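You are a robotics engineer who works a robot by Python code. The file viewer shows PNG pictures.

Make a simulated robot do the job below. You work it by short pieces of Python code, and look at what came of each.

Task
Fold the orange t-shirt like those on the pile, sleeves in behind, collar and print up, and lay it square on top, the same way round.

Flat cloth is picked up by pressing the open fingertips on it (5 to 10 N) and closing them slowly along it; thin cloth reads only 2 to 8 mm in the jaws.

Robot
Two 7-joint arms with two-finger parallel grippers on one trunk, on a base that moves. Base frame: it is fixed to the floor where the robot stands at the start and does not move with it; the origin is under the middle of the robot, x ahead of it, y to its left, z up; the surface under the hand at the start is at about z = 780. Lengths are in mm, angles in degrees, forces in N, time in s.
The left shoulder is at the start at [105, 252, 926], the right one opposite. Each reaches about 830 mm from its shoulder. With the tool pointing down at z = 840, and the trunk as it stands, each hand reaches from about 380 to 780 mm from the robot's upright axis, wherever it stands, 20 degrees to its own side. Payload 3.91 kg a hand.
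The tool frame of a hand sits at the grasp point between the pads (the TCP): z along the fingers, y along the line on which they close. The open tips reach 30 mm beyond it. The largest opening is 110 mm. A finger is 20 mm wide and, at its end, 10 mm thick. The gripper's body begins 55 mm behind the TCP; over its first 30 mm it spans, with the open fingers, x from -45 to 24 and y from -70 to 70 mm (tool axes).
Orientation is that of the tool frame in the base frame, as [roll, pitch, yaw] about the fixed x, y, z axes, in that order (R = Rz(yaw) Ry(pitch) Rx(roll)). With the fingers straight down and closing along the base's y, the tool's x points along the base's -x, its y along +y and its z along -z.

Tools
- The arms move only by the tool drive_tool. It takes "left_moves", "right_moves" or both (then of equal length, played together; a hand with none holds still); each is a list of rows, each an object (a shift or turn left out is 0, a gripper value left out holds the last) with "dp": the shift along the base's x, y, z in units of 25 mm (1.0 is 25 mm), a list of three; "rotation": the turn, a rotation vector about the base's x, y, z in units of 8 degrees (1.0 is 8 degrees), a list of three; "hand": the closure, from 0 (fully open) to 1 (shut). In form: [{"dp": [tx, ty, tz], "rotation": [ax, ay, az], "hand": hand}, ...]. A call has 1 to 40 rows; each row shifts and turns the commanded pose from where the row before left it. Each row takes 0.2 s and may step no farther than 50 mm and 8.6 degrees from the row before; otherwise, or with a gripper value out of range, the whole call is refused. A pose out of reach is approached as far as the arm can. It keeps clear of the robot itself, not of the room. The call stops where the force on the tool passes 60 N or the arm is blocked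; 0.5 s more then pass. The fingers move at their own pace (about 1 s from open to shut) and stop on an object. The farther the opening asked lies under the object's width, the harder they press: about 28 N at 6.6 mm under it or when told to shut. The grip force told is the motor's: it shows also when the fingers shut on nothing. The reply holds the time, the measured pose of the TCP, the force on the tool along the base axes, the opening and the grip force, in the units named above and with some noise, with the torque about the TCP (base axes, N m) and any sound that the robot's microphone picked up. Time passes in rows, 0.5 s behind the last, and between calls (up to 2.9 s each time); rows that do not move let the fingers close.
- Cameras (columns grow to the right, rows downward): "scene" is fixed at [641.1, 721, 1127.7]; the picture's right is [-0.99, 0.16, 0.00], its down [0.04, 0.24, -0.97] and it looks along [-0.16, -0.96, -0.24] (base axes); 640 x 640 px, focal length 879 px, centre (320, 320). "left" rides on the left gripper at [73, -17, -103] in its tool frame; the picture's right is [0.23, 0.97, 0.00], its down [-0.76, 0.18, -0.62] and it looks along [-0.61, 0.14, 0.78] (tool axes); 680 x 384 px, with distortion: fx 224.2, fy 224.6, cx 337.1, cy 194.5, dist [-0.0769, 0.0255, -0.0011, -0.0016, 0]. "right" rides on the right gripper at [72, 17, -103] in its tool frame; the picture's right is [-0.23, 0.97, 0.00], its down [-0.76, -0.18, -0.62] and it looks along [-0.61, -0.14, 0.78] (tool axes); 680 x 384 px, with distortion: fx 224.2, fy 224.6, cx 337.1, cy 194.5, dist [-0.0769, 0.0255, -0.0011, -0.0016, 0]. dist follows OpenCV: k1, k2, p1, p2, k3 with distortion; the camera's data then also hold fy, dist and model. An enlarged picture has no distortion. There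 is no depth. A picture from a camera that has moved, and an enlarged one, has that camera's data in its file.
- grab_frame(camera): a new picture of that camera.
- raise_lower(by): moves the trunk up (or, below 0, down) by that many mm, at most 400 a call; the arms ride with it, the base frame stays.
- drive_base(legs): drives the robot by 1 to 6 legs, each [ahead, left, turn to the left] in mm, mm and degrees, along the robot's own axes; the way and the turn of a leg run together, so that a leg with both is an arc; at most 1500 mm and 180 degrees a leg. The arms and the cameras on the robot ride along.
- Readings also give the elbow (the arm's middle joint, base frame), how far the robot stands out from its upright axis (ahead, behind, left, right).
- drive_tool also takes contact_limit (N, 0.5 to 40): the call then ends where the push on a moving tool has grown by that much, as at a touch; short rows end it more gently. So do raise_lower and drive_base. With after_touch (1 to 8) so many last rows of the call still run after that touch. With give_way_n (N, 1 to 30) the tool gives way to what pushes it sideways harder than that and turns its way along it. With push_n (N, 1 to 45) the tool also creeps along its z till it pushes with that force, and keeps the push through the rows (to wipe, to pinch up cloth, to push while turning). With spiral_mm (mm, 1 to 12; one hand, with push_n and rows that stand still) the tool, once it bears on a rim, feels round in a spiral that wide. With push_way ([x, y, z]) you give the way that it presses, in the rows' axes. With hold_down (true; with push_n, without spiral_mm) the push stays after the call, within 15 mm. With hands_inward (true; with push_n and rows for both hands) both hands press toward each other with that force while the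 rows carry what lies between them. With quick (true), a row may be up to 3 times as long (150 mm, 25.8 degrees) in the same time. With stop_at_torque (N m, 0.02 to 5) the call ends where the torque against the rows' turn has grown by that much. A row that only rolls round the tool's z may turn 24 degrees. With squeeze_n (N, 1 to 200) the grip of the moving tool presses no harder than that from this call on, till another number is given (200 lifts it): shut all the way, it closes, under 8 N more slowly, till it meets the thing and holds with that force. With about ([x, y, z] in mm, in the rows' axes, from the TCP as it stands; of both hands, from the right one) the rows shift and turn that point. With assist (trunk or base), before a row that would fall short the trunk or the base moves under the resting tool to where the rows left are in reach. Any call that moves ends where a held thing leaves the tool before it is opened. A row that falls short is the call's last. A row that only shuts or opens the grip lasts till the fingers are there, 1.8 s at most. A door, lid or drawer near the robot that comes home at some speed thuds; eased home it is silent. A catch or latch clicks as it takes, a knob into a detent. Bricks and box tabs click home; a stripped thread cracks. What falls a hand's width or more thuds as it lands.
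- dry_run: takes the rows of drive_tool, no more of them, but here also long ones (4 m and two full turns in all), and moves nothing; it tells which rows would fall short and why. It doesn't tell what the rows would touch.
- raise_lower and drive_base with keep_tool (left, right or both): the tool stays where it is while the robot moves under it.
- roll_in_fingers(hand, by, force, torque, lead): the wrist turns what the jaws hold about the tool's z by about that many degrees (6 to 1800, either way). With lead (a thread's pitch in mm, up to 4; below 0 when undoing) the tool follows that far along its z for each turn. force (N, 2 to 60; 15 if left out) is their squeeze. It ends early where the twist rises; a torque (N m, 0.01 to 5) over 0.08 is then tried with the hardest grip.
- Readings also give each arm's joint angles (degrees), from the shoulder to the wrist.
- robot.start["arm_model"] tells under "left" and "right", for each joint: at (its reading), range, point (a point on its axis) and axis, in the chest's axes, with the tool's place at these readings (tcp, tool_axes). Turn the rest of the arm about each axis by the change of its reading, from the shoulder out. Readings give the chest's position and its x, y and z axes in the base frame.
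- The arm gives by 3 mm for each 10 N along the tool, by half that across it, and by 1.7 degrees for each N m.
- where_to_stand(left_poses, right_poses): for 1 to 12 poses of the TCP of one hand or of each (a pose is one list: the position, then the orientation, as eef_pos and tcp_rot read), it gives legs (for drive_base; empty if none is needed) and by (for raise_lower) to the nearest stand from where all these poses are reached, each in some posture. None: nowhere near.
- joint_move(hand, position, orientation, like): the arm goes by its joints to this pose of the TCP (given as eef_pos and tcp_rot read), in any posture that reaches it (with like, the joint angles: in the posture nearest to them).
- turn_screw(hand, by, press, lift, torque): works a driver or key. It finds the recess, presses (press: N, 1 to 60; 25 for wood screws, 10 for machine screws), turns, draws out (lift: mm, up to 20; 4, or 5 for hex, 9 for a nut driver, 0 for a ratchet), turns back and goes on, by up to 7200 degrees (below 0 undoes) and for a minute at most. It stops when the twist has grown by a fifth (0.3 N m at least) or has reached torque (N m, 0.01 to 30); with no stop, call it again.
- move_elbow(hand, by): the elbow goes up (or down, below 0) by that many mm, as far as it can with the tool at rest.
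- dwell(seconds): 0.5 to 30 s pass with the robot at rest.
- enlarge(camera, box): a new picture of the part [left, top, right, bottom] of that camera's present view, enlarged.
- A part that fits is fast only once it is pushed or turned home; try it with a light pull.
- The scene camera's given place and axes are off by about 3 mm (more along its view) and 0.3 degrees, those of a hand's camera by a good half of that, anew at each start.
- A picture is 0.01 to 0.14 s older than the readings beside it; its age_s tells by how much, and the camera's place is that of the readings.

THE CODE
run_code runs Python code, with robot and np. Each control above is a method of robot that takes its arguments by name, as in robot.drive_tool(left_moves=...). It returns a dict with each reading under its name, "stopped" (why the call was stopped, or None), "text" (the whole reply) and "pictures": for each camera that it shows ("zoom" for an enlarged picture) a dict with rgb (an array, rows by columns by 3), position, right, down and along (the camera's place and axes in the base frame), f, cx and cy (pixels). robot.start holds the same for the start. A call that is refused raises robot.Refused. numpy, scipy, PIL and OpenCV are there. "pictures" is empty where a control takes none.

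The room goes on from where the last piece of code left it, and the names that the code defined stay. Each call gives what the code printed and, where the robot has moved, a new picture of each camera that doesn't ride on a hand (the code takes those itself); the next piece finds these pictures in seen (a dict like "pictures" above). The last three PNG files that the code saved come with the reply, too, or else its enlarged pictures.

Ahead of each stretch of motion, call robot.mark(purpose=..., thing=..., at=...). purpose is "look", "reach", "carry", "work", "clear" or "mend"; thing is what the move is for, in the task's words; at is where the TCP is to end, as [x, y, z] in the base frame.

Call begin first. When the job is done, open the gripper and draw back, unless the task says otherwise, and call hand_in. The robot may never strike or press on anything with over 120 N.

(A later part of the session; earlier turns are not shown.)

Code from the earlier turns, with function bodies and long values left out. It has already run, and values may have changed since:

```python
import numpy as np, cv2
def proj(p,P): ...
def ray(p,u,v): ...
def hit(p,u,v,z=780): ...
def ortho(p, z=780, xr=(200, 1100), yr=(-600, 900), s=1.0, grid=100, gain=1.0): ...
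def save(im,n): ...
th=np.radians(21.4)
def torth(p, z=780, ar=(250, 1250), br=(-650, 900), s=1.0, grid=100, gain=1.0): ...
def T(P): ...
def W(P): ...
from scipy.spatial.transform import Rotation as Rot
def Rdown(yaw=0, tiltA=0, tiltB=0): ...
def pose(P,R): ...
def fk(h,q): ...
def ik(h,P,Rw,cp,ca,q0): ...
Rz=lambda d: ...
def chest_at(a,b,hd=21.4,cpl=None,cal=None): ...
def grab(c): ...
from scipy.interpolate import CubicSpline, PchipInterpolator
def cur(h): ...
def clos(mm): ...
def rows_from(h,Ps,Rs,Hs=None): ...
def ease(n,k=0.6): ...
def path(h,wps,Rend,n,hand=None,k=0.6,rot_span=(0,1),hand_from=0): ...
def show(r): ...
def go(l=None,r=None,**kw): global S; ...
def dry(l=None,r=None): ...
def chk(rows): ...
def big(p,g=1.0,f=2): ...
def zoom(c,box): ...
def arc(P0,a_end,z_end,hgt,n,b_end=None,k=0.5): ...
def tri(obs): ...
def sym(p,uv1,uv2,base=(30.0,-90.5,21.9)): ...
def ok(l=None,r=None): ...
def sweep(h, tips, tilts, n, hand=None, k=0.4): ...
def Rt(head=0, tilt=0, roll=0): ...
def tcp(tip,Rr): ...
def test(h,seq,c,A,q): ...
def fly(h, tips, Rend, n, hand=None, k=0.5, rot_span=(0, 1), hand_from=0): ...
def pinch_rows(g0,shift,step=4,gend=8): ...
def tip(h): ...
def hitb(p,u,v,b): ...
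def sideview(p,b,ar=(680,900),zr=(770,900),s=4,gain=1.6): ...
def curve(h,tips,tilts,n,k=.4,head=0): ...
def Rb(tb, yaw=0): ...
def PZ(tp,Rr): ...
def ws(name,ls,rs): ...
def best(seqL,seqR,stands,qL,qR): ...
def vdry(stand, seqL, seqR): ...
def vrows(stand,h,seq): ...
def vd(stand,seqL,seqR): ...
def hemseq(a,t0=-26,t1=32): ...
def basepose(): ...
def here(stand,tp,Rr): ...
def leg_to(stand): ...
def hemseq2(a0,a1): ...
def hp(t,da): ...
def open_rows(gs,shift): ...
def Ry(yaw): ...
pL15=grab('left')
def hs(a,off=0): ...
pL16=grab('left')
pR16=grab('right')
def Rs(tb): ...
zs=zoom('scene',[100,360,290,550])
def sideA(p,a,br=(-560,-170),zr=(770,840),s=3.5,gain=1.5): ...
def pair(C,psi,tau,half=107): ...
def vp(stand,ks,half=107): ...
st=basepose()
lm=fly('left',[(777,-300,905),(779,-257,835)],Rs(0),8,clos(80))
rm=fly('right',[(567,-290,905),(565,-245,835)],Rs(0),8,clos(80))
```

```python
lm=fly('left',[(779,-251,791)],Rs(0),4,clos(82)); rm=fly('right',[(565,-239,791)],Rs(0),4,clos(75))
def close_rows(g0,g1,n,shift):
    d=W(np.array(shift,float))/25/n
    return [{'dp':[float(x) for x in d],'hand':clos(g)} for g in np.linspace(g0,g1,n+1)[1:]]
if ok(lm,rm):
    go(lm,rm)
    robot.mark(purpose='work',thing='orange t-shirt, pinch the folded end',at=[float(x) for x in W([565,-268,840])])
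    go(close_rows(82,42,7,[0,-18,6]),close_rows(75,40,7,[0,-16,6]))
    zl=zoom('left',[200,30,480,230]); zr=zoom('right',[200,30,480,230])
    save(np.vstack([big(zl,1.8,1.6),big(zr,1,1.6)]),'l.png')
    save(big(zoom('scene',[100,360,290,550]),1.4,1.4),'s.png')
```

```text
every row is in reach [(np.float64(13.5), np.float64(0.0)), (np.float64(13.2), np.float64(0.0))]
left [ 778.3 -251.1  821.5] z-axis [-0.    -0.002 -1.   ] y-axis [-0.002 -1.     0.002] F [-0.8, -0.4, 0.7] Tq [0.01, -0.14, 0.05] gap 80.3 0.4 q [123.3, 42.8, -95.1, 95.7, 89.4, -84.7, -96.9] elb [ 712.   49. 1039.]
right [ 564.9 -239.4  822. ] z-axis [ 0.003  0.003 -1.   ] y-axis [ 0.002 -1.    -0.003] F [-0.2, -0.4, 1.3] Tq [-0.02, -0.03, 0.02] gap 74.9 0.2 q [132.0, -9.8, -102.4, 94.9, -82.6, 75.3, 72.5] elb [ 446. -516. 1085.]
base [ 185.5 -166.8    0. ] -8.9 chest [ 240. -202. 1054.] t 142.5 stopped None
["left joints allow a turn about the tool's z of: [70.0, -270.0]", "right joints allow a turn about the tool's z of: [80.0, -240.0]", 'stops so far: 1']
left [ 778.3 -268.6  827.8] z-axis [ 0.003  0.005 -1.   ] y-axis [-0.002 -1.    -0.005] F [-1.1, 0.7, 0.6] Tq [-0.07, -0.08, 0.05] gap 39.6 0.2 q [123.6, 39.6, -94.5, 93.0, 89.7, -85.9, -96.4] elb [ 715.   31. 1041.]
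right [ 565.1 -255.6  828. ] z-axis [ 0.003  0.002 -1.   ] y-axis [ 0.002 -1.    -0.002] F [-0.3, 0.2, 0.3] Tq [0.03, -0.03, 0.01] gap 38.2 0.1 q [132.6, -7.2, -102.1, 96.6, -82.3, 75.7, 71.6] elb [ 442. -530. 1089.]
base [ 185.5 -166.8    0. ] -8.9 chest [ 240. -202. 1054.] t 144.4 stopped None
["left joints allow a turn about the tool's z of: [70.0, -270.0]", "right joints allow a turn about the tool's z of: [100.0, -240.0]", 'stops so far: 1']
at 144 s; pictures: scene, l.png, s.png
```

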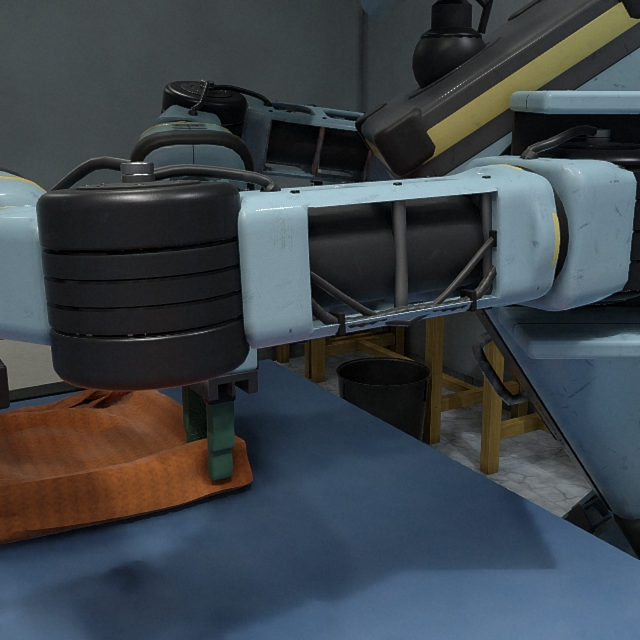

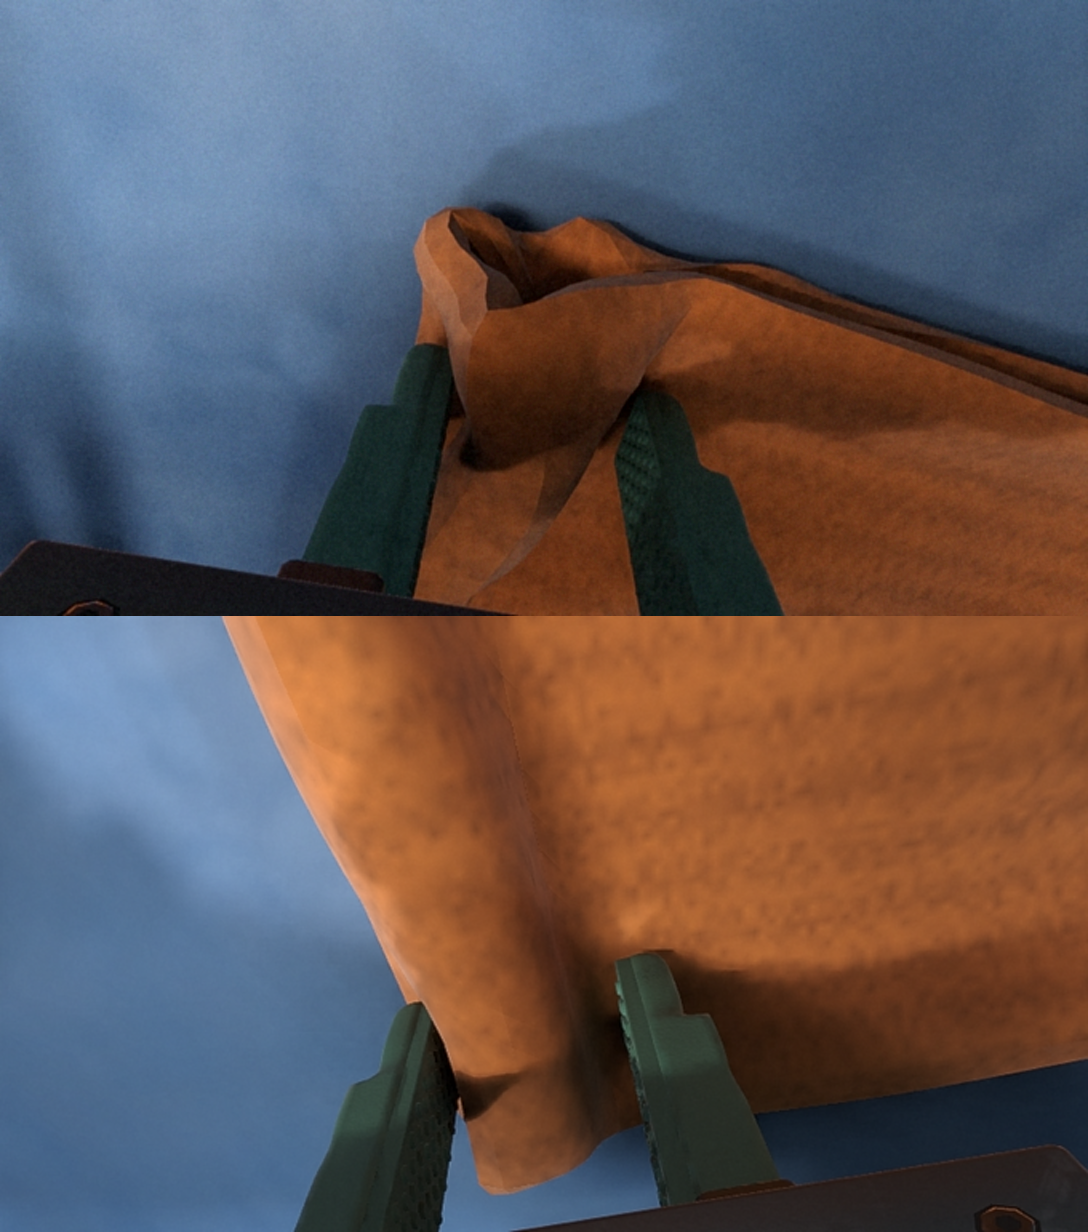

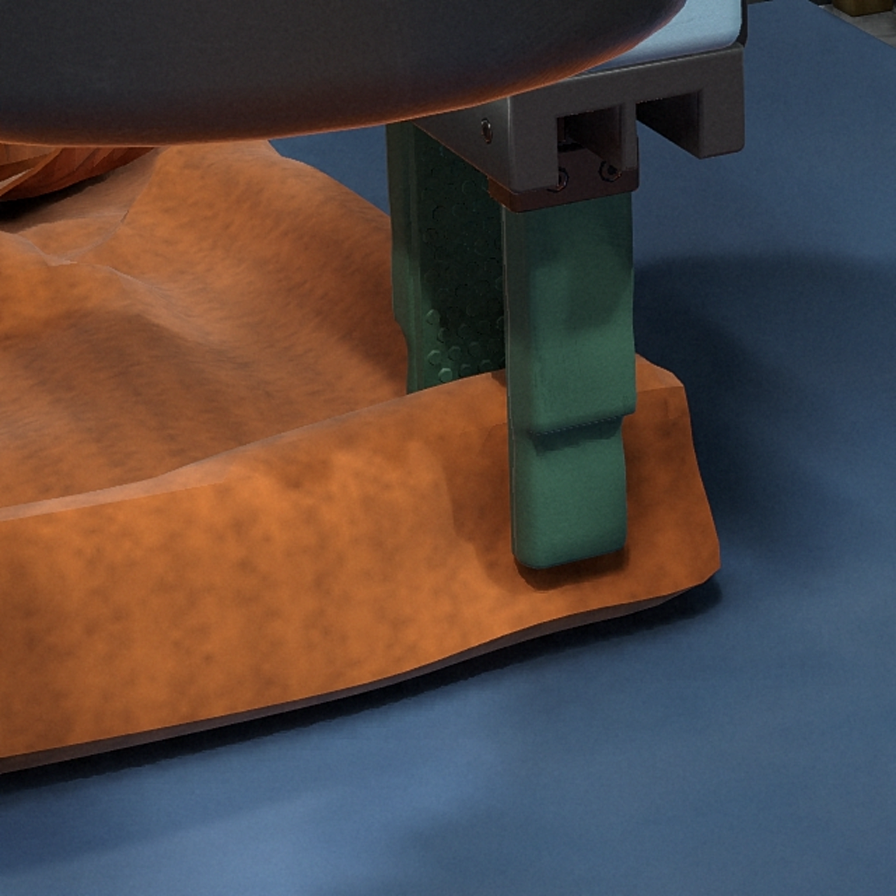

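```python
sh=[{'dp':[0,0,0],'hand':1.0}]*3
go(close_rows(40,14,5,[0,-9,2])+sh,close_rows(39,14,5,[0,-9,2])+sh)
zl=zoom('left',[200,30,480,230]); zr=zoom('right',[200,30,480,230])
save(np.vstack([big(zl,1.8,1.6),big(zr,1,1.6)]),'l.png')
save(big(zoom('scene',[100,360,290,550]),1.4,1.4),'s.png')
```

```text
left [ 778.4 -278.   829.9] z-axis [ 0.004  0.007 -1.   ] y-axis [-0.002 -1.    -0.007] F [-1.6, 0.1, 1.7] Tq [-0.04, -0.12, 0.05] gap 8.6 13.8 q [123.7, 38.0, -94.2, 91.5, 89.9, -86.3, -96.3] elb [ 714.   22. 1042.]
right [ 565.1 -264.3  830.2] z-axis [ 0.005  0.002 -1.   ] y-axis [ 0.    -1.    -0.002] F [0.4, -0.3, 1.0] Tq [0.04, -0.01, 0.02] gap 8.6 17.1 q [132.9, -5.8, -102.0, 97.5, -82.4, 75.8, 71.1] elb [ 439. -538. 1090.]
base [ 185.5 -166.8    0. ] -8.9 chest [ 240. -202. 1054.] t 151.2 stopped None
["left joints allow a turn about the tool's z of: [70.0, -260.0]", "right joints allow a turn about the tool's z of: [100.0, -240.0]", 'stops so far: 1']
at 151 s; pictures: scene, l.png, s.png
```

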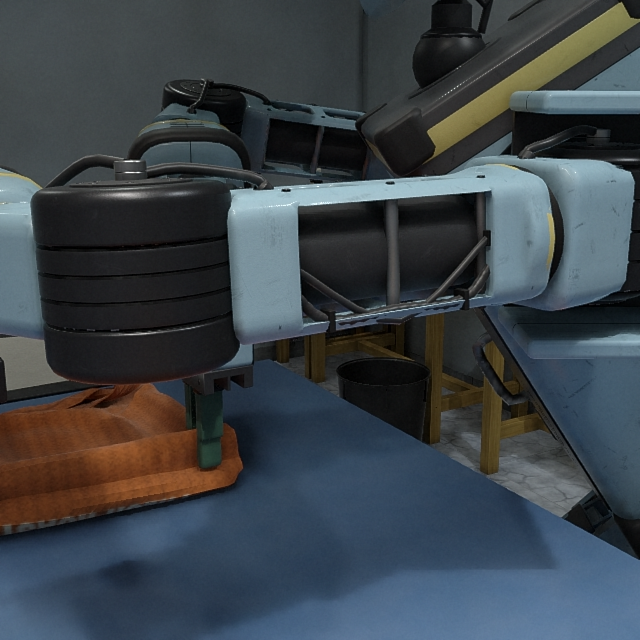

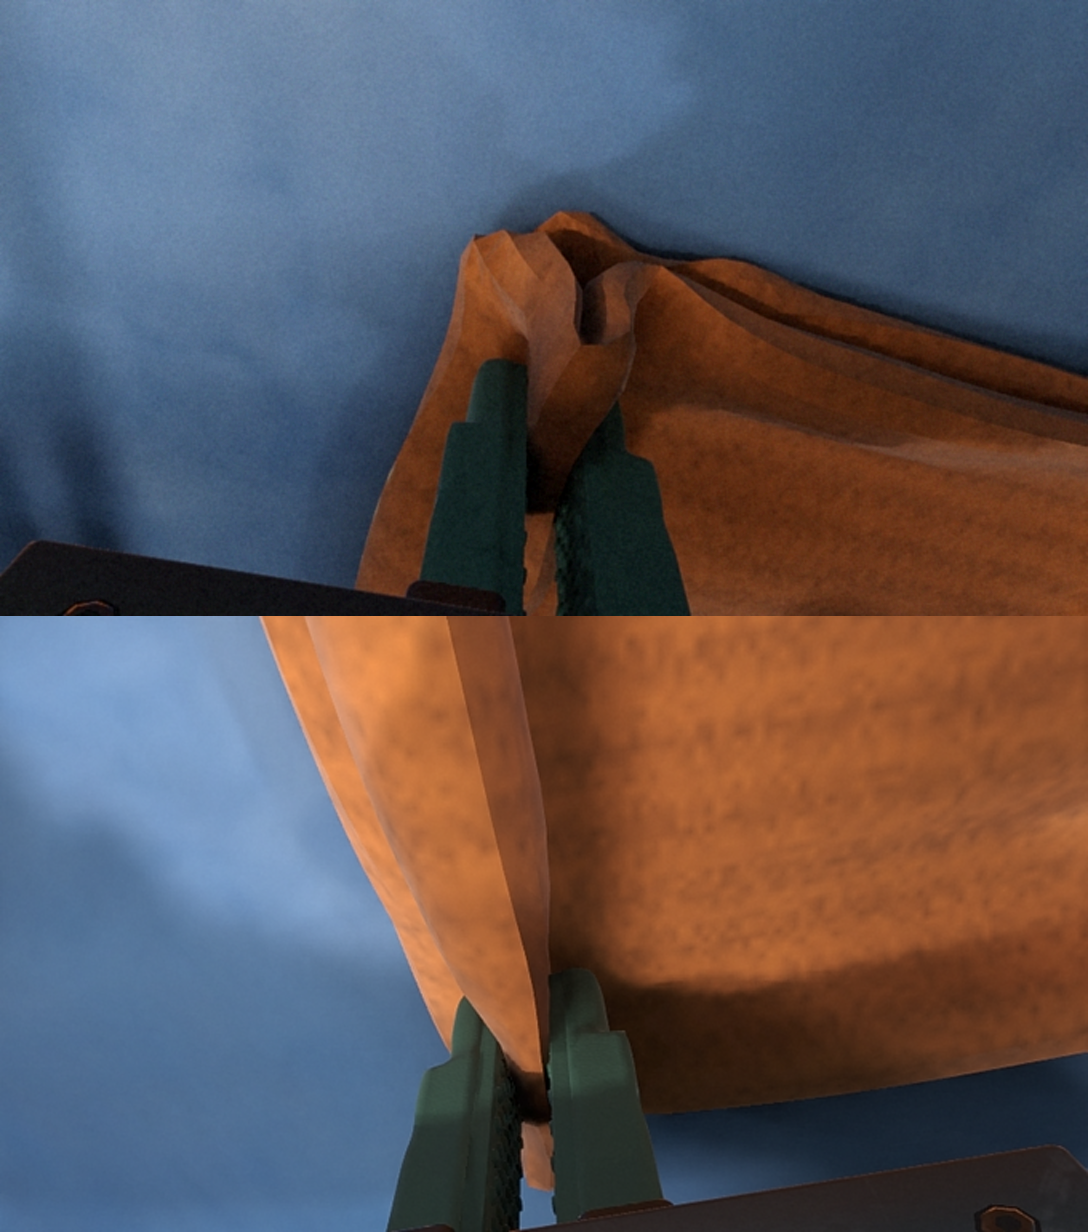

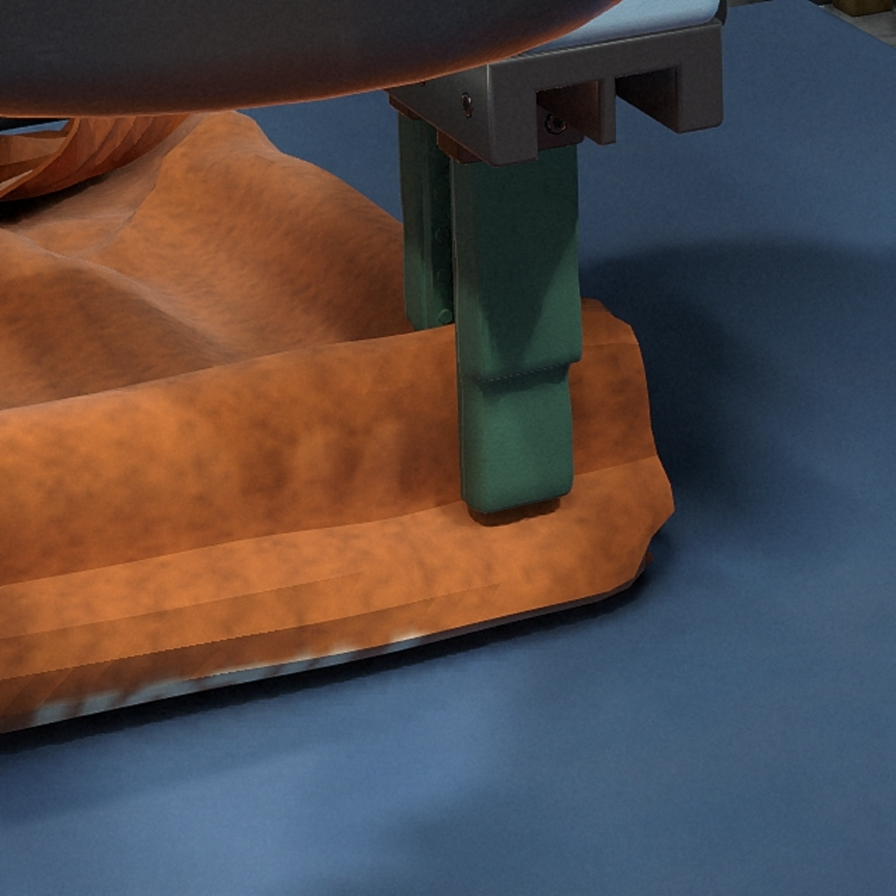

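```python
def pairstate():
    tl,tr=tip('left'),tip('right'); C=(tl+tr)/2; d=tl-tr
    psi=np.degrees(np.arctan2(d[1],d[0]))-90
    zt=T(cur('left')[1].as_matrix()[:,2]); tau=np.degrees(np.arccos(-zt[2]))
    return C,psi,tau,np.linalg.norm(d)/2
def pairrows(keys,n,k=.4,half=None,psi_tool=None,w=(1,2.5,2.5)):
    C,psi,tau,h0=pairstate(); half=h0 if half is None else half
    pts=np.array([list(C)+[psi,tau]]+[list(c)+[p,t] for c,p,t in keys],float)
    d=np.r_[0,np.cumsum(np.linalg.norm(np.diff(pts,axis=0)*[w[0],w[0],w[0],w[1],w[2]],axis=1)+1e-6)]; d/=d[-1]
    s=ease(n,k); X=PchipInterpolator(d,pts)(s); out=[]
    for i,h in enumerate(('left','right')):
        Rerr=cur(h)[1]*Rt(psi,tau,-90).inv(); rv=Rerr.as_rotvec(); Ps=[];Rs_=[]
        for x,si in zip(X,s):
            tp,R_=pair(x[:3],x[3],x[4],half=h0+(half-h0)*si)[i]
            R_=Rot.from_rotvec(rv*max(0,1-3*si))*R_
            Ps.append(tcp(tp,R_)); Rs_.append(R_)
        out.append(rows_from(h,Ps,Rs_))
    return out
print(pairstate())
lm,rm=pairrows([((672,-290,860),-92,3),((672,-345,960),-91,15),((680,-425,1085),-87,35),((690,-475,1155),-75,50),((700,-480,1185),-52,55),((700,-470,1195),-30,55)],30,half=106)
if ok(lm,rm):
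    robot.mark(purpose='carry',thing='folded orange t-shirt, onto the pile',at=[float(x) for x in W([905,251,875])])
    go(lm[:16],rm[:16])
    save(np.vstack([big(grab('left'),1.6,1.6)[:450],big(grab('right'),1,1.6)[:450]]),'l.png')
```

```text
(array([ 671.90606917, -271.02919553,  800.05068538]), np.float64(-93.62751478572564), np.float64(0.4472128689422072), np.float64(106.84639904140799))
every row is in reach [(np.float64(20.2), np.float64(7.0)), (np.float64(22.4), np.float64(7.0))]
left [ 783.1 -389.5 1083.5] z-axis [ 0.016 -0.506 -0.863] y-axis [ 0.027 -0.862  0.506] F [-1.3, 0.3, -0.6] Tq [-0.01, -0.09, 0.1] gap 8.3 12.2 q [137.7, 29.7, -76.6, 76.7, 102.0, -82.4, -97.2] elb [ 704.  -20. 1125.]
right [ 570.7 -395.3 1083.8] z-axis [ 0.01  -0.501 -0.865] y-axis [ 0.021 -0.865  0.502] F [-0.1, 0.0, -0.3] Tq [0.09, -0.02, 0.03] gap 7.9 15.6 q [160.3, 0.2, -94.6, 87.7, -71.5, 111.8, 50.4] elb [ 372. -538. 1242.]
base [ 185.5 -166.8    0. ] -8.9 chest [ 239. -202. 1055.] t 155.0 stopped None
["left joints allow a turn about the tool's z of: [70.0, -290.0]", "right joints allow a turn about the tool's z of: [120.0, -220.0]", 'stops so far: 1']
at 156 s; pictures: scene, l.png
```

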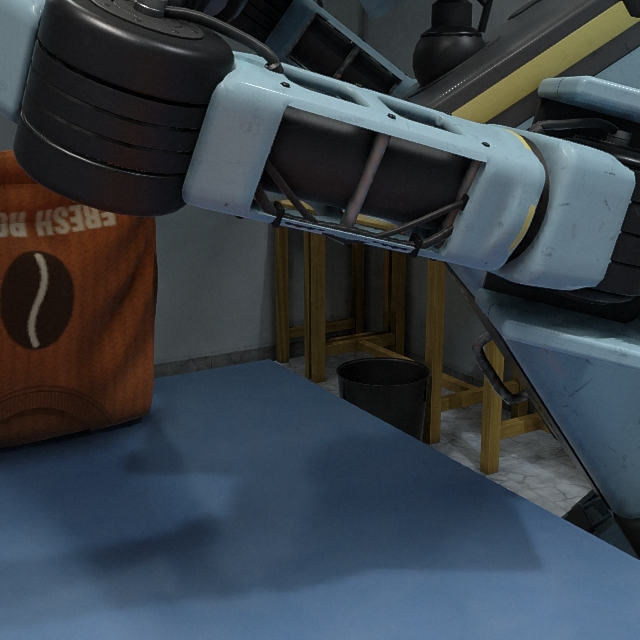

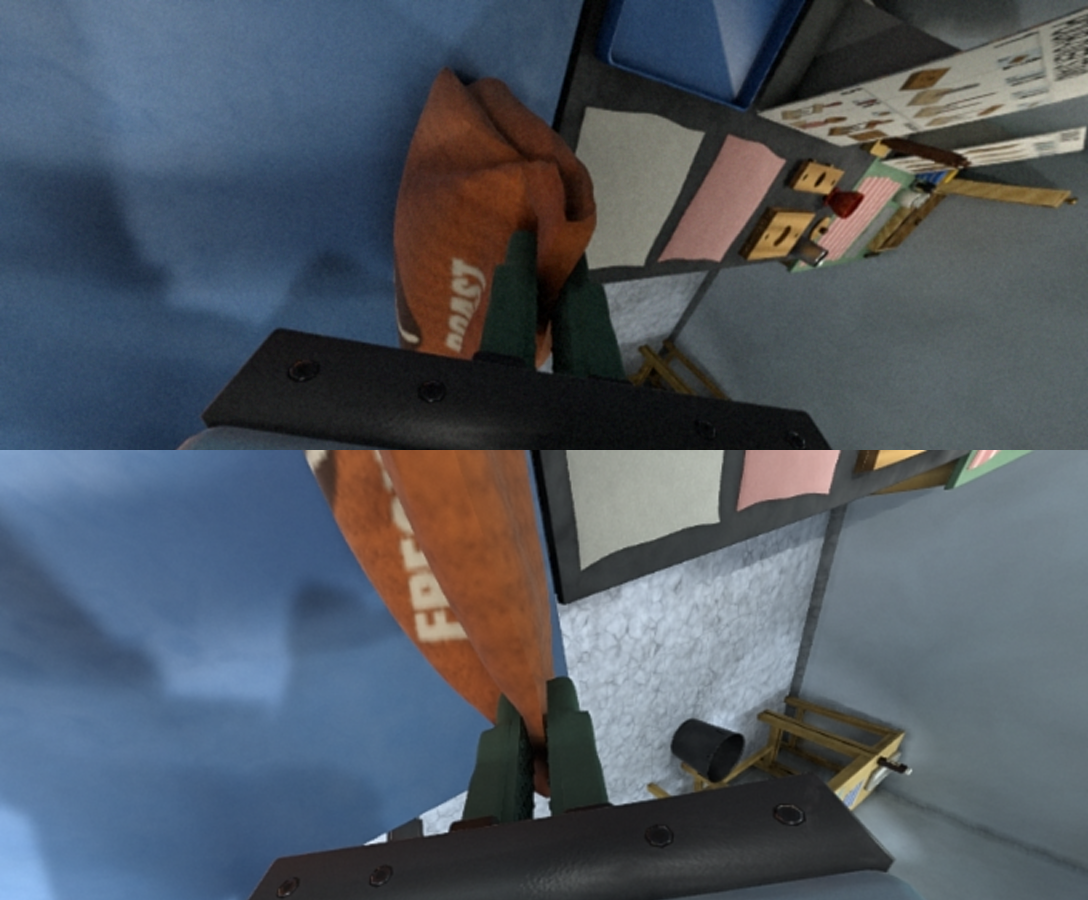

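```python
go(lm[16:],rm[16:])
print(pairstate())
save(np.vstack([big(grab('left'),1.6,1.6),big(grab('right'),1,1.6)]),'l.png')
```

```text
left [ 731.6 -365.9 1211.5] z-axis [ 0.711 -0.415 -0.568] y-axis [ 0.496 -0.277  0.823] F [-0.7, 0.0, -1.2] Tq [0.0, -0.08, -0.01] gap 7.9 11.5 q [155.6, 28.4, -80.1, 99.9, 69.7, -91.9, -20.0] elb [ 670.   -9. 1209.]
right [ 625.7 -549.7 1211.6] z-axis [ 0.709 -0.411 -0.574] y-axis [ 0.493 -0.293  0.819] F [-0.1, 0.4, -0.2] Tq [0.03, 0.06, -0.05] gap 7.6 15.2 q [155.2, 28.1, -79.6, 99.3, -110.2, 92.1, -20.8] elb [ 284. -672. 1208.]
base [ 185.5 -166.8    0. ] -8.9 chest [ 240. -202. 1052.] t 159.2 stopped None
["left joints allow a turn about the tool's z of: [150.0, -200.0]", "right joints allow a turn about the tool's z of: [200.0, -150.0]", 'stops so far: 1']
(array([ 699.95157044, -470.1662966 , 1194.42913954]), np.float64(-29.99778576751241), np.float64(55.401505004316405), np.float64(106.0497171803025))
at 160 s; pictures: scene, l.png
```

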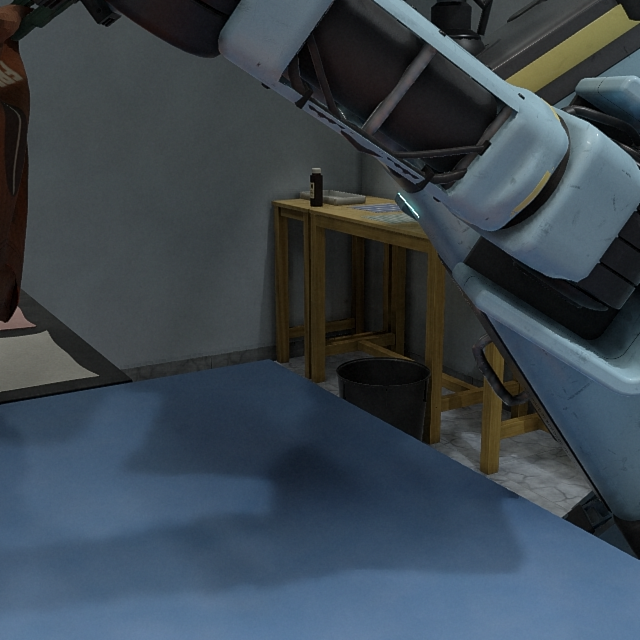

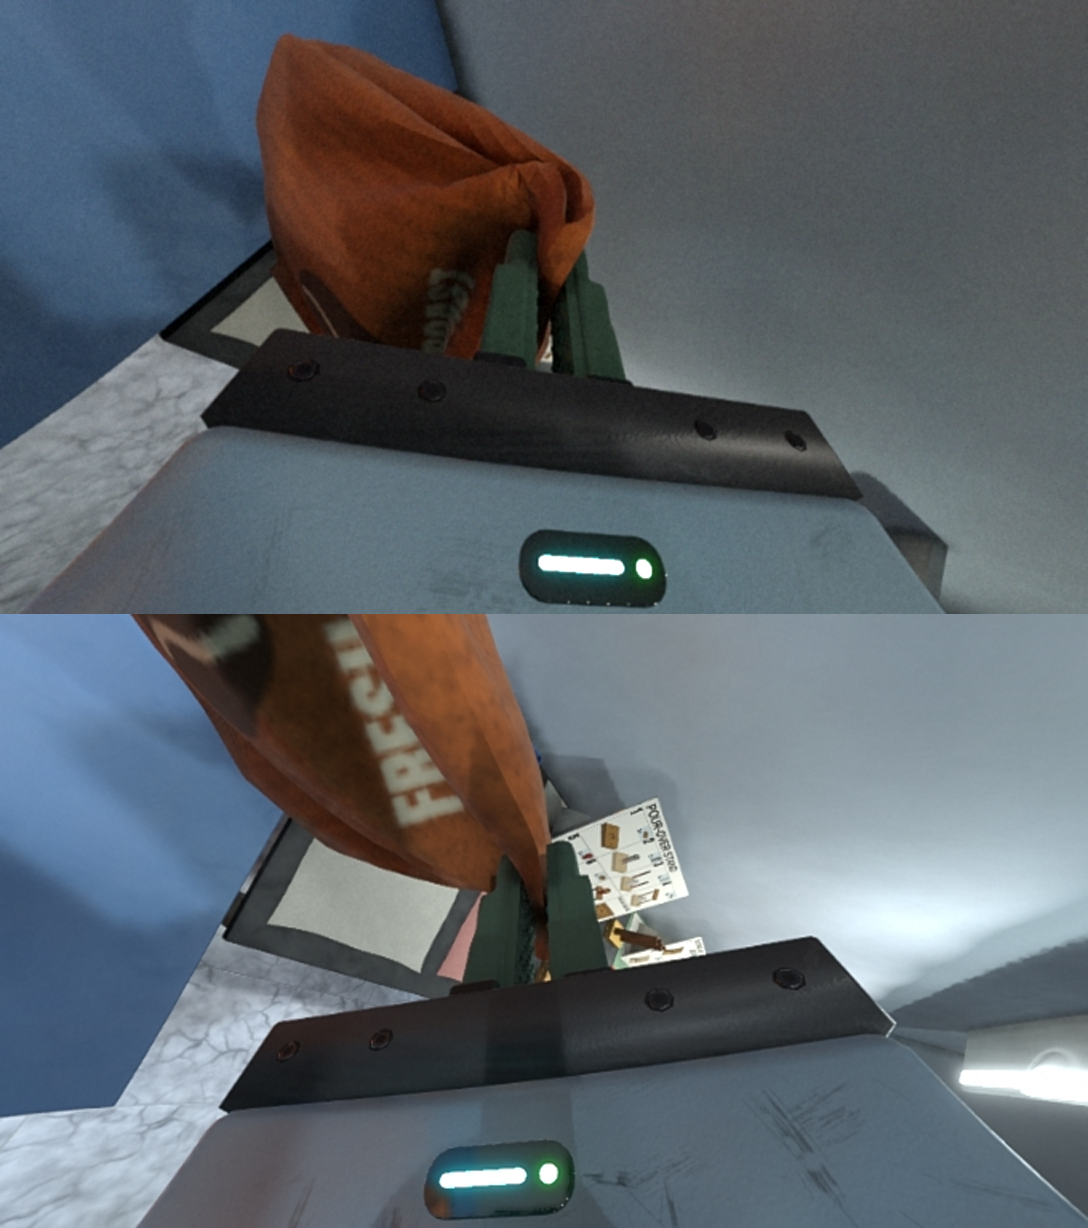

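```python
for nm,p,uv in(('wood',pL16,(140/1.6,377/1.6)),('wood2',pL16,(215/1.6,388/1.6)),('wood3',pL16,(45/1.6,445/1.6)),('wall base',pL16,(75/1.6,355/1.6))):
    print(nm,[T(hit(p,*uv,z)).round() for z in(0,400,750)])
save(big(pL16,2.2,4)[700:1300,:800],'a.png'); save(np.vstack([big(pL15,2,2)[400:],big(pR16,1,2)[380:]]),'b.png')
```

```text
wood [array([-920., 1333.,    0.]), array([-300.,  753.,  400.]), array([242., 245., 750.])]
wood2 [array([-920.,  982.,    0.]), array([-300.,  525.,  400.]), array([242., 125., 750.])]
wood3 [array([-1755.,  2160.,     0.]), array([-842., 1289.,  400.]), array([-43., 527., 750.])]
wall base [array([-808., 1549.,    0.]), array([-228.,  893.,  400.]), array([280., 318., 750.])]
at 160 s; pictures: a.png, b.png
```

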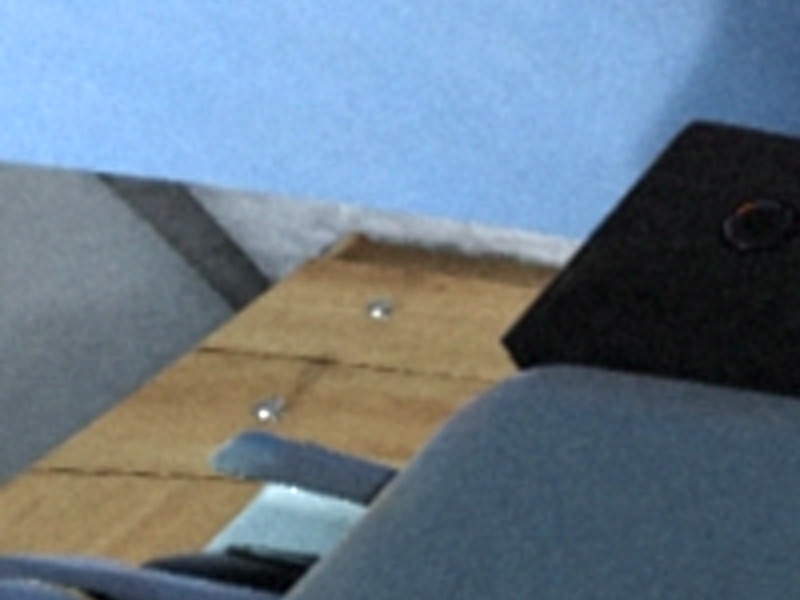

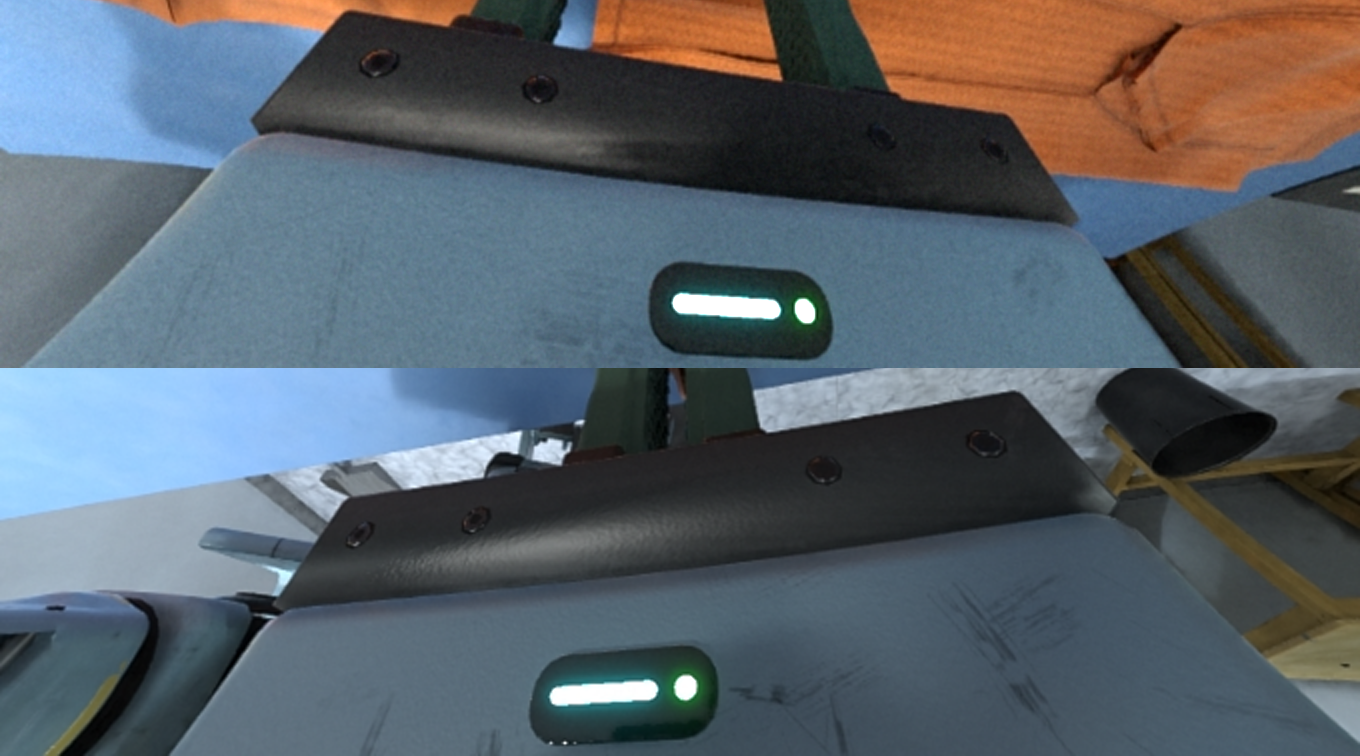

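```python
lg=leg_to((-60,350,0.5))[0]; print(lg)
S=robot.drive_base(legs=[lg]); show(S); print(pairstate())
S2=robot.dwell(seconds=1.0)
pL20=grab('left'); pR20=grab('right')
save(np.vstack([big(pL20,1.6,1.6)[:450],big(pR20,1,1.6)[:450]]),'l.png')
```

```text
[-374.6556047466523, 441.5825325183917, 30.799999999999997]
left [ 512.1  449.5 1211. ] z-axis [ 0.822  0.01  -0.569] y-axis [0.569 0.016 0.822] F [-0.6, -0.1, -1.5] Tq [0.04, -0.1, -0.03] gap 7.9 11.8 q [155.5, 28.4, -80.1, 99.7, 69.7, -91.9, -20.3] elb [ 275.  724. 1208.]
right [ 515.7  237.6 1211.6] z-axis [ 0.819  0.013 -0.574] y-axis [0.574 0.003 0.819] F [-0.4, 0.3, -0.3] Tq [0.01, 0.04, -0.06] gap 7.6 14.8 q [155.3, 28.0, -79.7, 99.3, -110.3, 92.1, -20.7] elb [ 286.  -42. 1208.]
base [-59.  335.4   0. ] 22.2 chest [   6.  336. 1052.] t 167.8 stopped None
['stops so far: 1']
(array([ 538.51142504,  343.93050779, 1194.15748663]), np.float64(0.929407341216546), np.float64(55.30096680904104), np.float64(105.92266321968464))
at 169 s; pictures: scene, l.png
```

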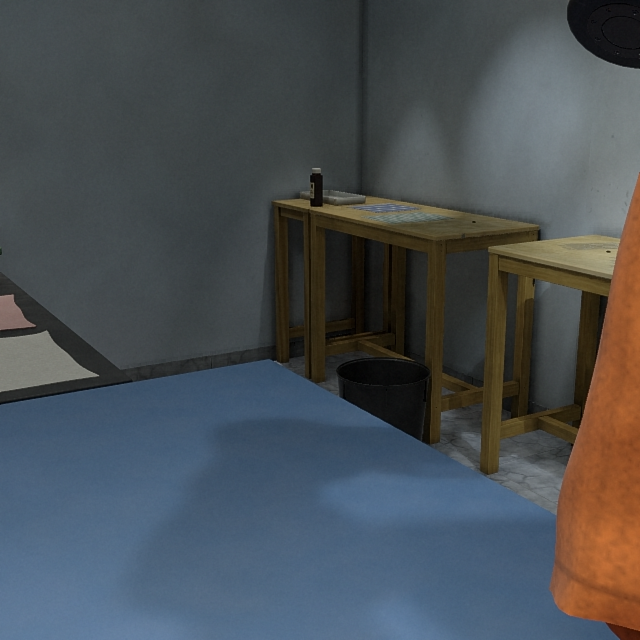

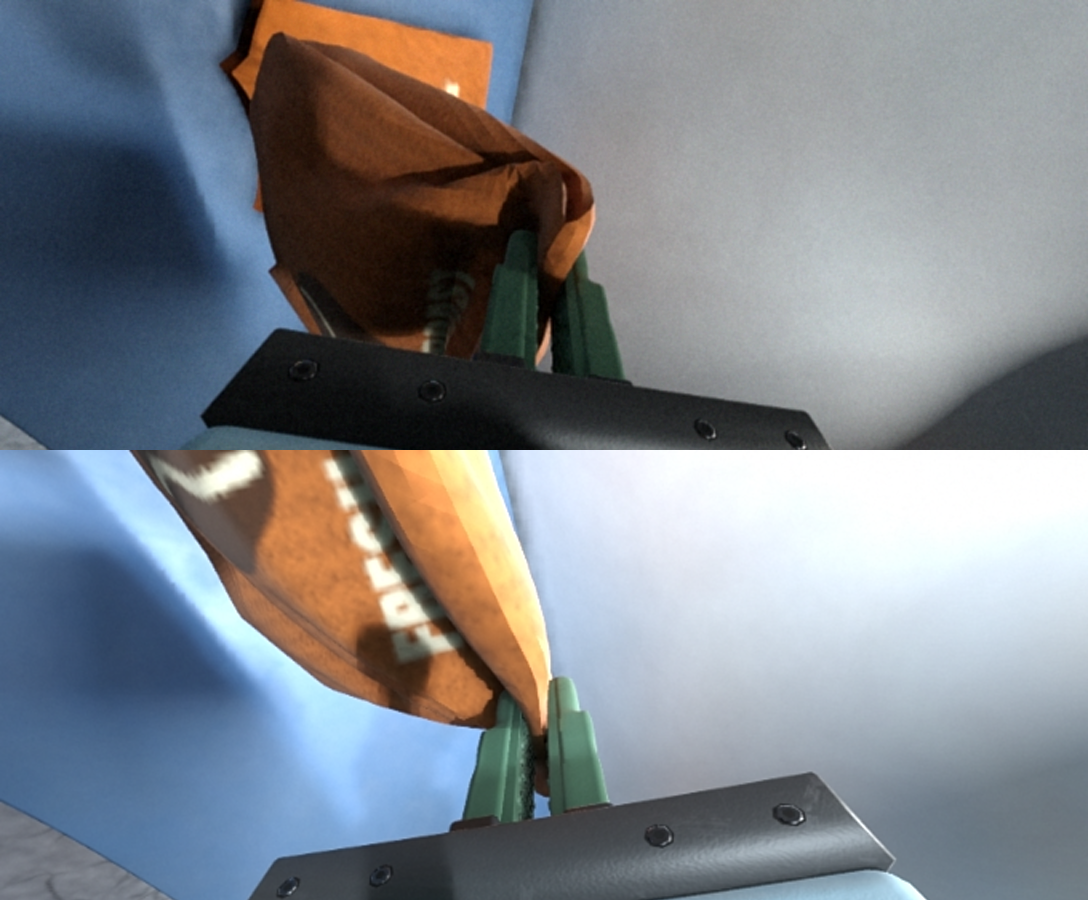

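```python
sc=grab('scene')
print('hem right corner',[hitb(sc,556,605,b).round() for b in(205,220,235)])
print('left corner',[hitb(pL20,282/1.6,36/1.6,b).round() for b in(465,480,495)])
print('right shoulder (L cam)',[hitb(pL20,270/1.6,270/1.6,b).round() for b in(215,280)])
print('R cam',[hitb(pR20,240/1.6,165/1.6,b).round() for b in(265,215)],[hitb(pR20,330/1.6,238/1.6,b).round() for b in(205,215)])
save(big(zoom('left',[110,0,400,230]),2.0,2),'l.png'); save(big(zoom('right',[60,0,400,220]),1,2),'r.png'); save(big(zoom('scene',[480,380,640,640]),1,1.4),'s.png')
```

```text
hem right corner [array([607., 205., 922.]), array([623., 220., 935.]), array([640., 235., 948.])]
left corner [array([631., 465., 804.]), array([573., 480., 926.]), array([ 515.,  495., 1047.])]
right shoulder (L cam) [array([570., 215., 814.]), array([537., 280., 908.])]
R cam [array([629., 265., 517.]), array([ 847.,  215., -365.])] [array([561., 205., 916.]), array([550., 215., 952.])]
at 169 s; pictures: l.png, r.png, s.png
```

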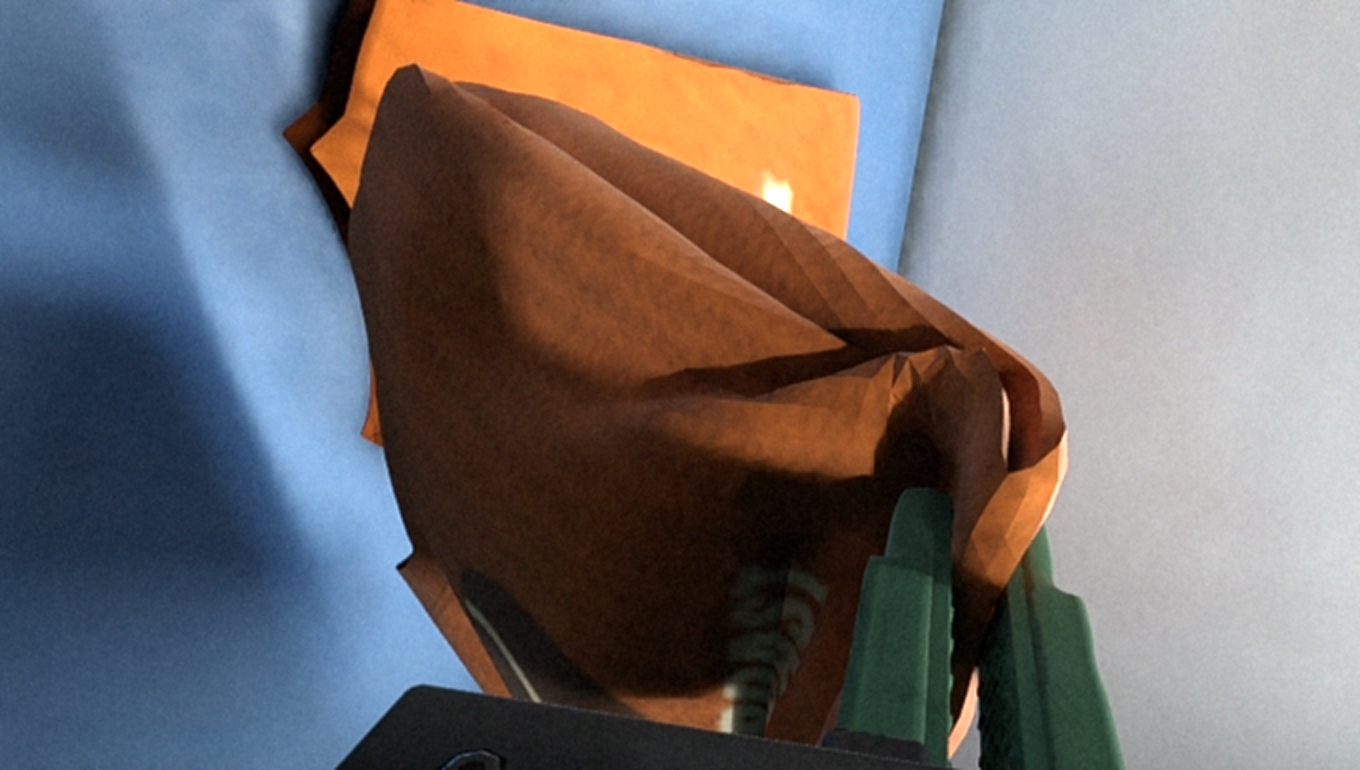

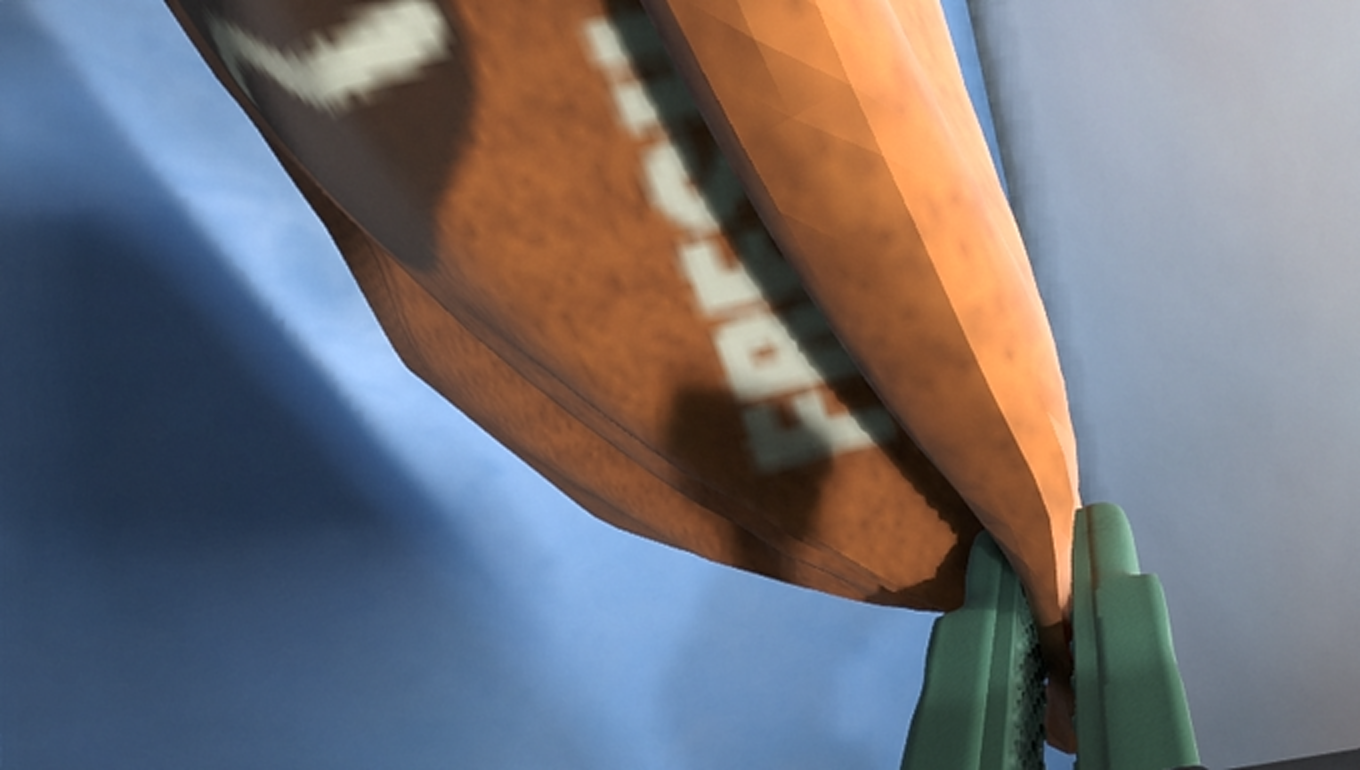

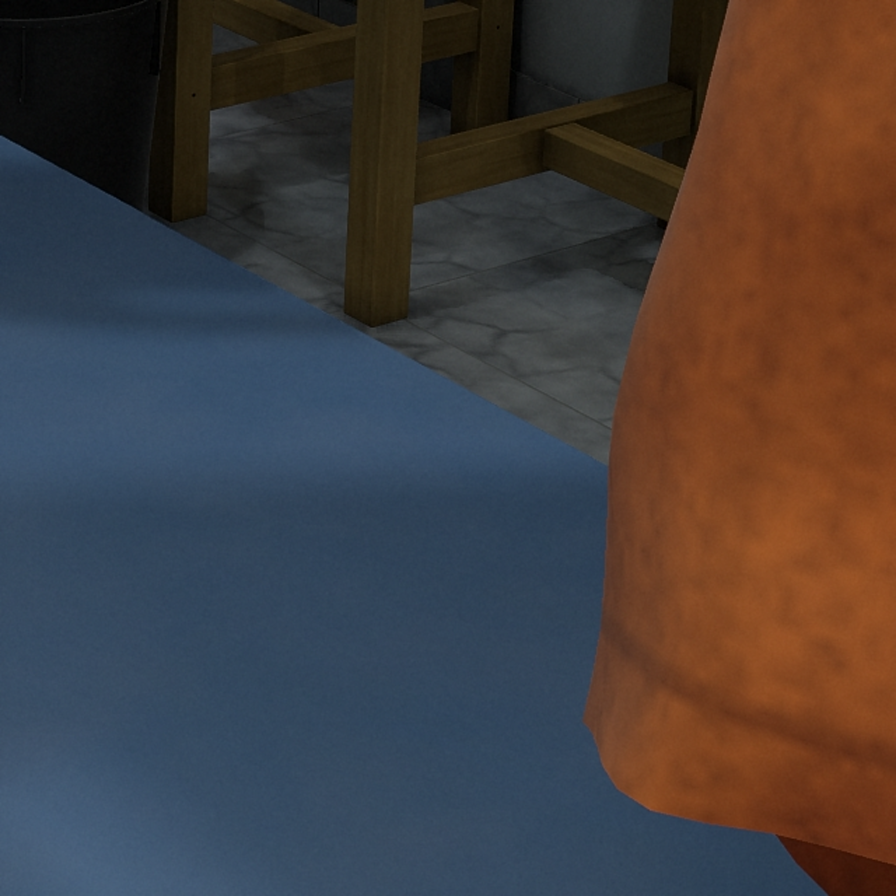

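```python
save(torth(pL20,z=820,ar=(520,980),br=(180,540),s=2,grid=20,gain=1.4),'o.png')
lm,rm=pairrows([((515,352,1140),1,50),((525,353,1095),1,45),((610,354,1050),1,35),((690,355,1003),1,26)],18,half=106.5,w=(1,1,1))
if ok(lm,rm):
    go(lm,rm); print(pairstate())
    pL21=grab('left'); pR21=grab('right')
    save(np.vstack([big(pL21,1.6,1.6)[:450],big(pR21,1,1.6)[:450]]),'l.png')
```

```text
every row is in reach [(np.float64(22.9), np.float64(2.1)), (np.float64(22.9), np.float64(2.1))]
left [ 675.1  460.8 1029.4] z-axis [ 0.438  0.01  -0.899] y-axis [0.899 0.013 0.438] F [-0.9, -0.4, -0.5] Tq [0.04, -0.12, 0.03] gap 7.9 11.9 q [137.2, 10.2, -85.2, 48.5, 79.0, -84.1, -51.5] elb [ 341.  622. 1122.]
right [ 679.3  246.9 1029.9] z-axis [ 0.441  0.008 -0.897] y-axis [0.897 0.012 0.442] F [-0.6, 0.2, 0.0] Tq [0.02, -0.05, -0.01] gap 7.6 14.9 q [136.9, 7.4, -84.4, 45.9, -101.7, 83.9, -51.5] elb [ 351.   75. 1121.]
base [-59.  335.6   0. ] 22.2 chest [   6.  336. 1052.] t 173.9 stopped None
["left joints allow a turn about the tool's z of: [120.0, -220.0]", "right joints allow a turn about the tool's z of: [220.0, -120.0]", 'stops so far: 1']
(array([ 690.41497099,  354.16385676, 1002.7093164 ]), np.float64(1.162576213846549), np.float64(26.00071568116296), np.float64(107.00502368635624))
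at 174 s; pictures: scene, o.png, l.png
```

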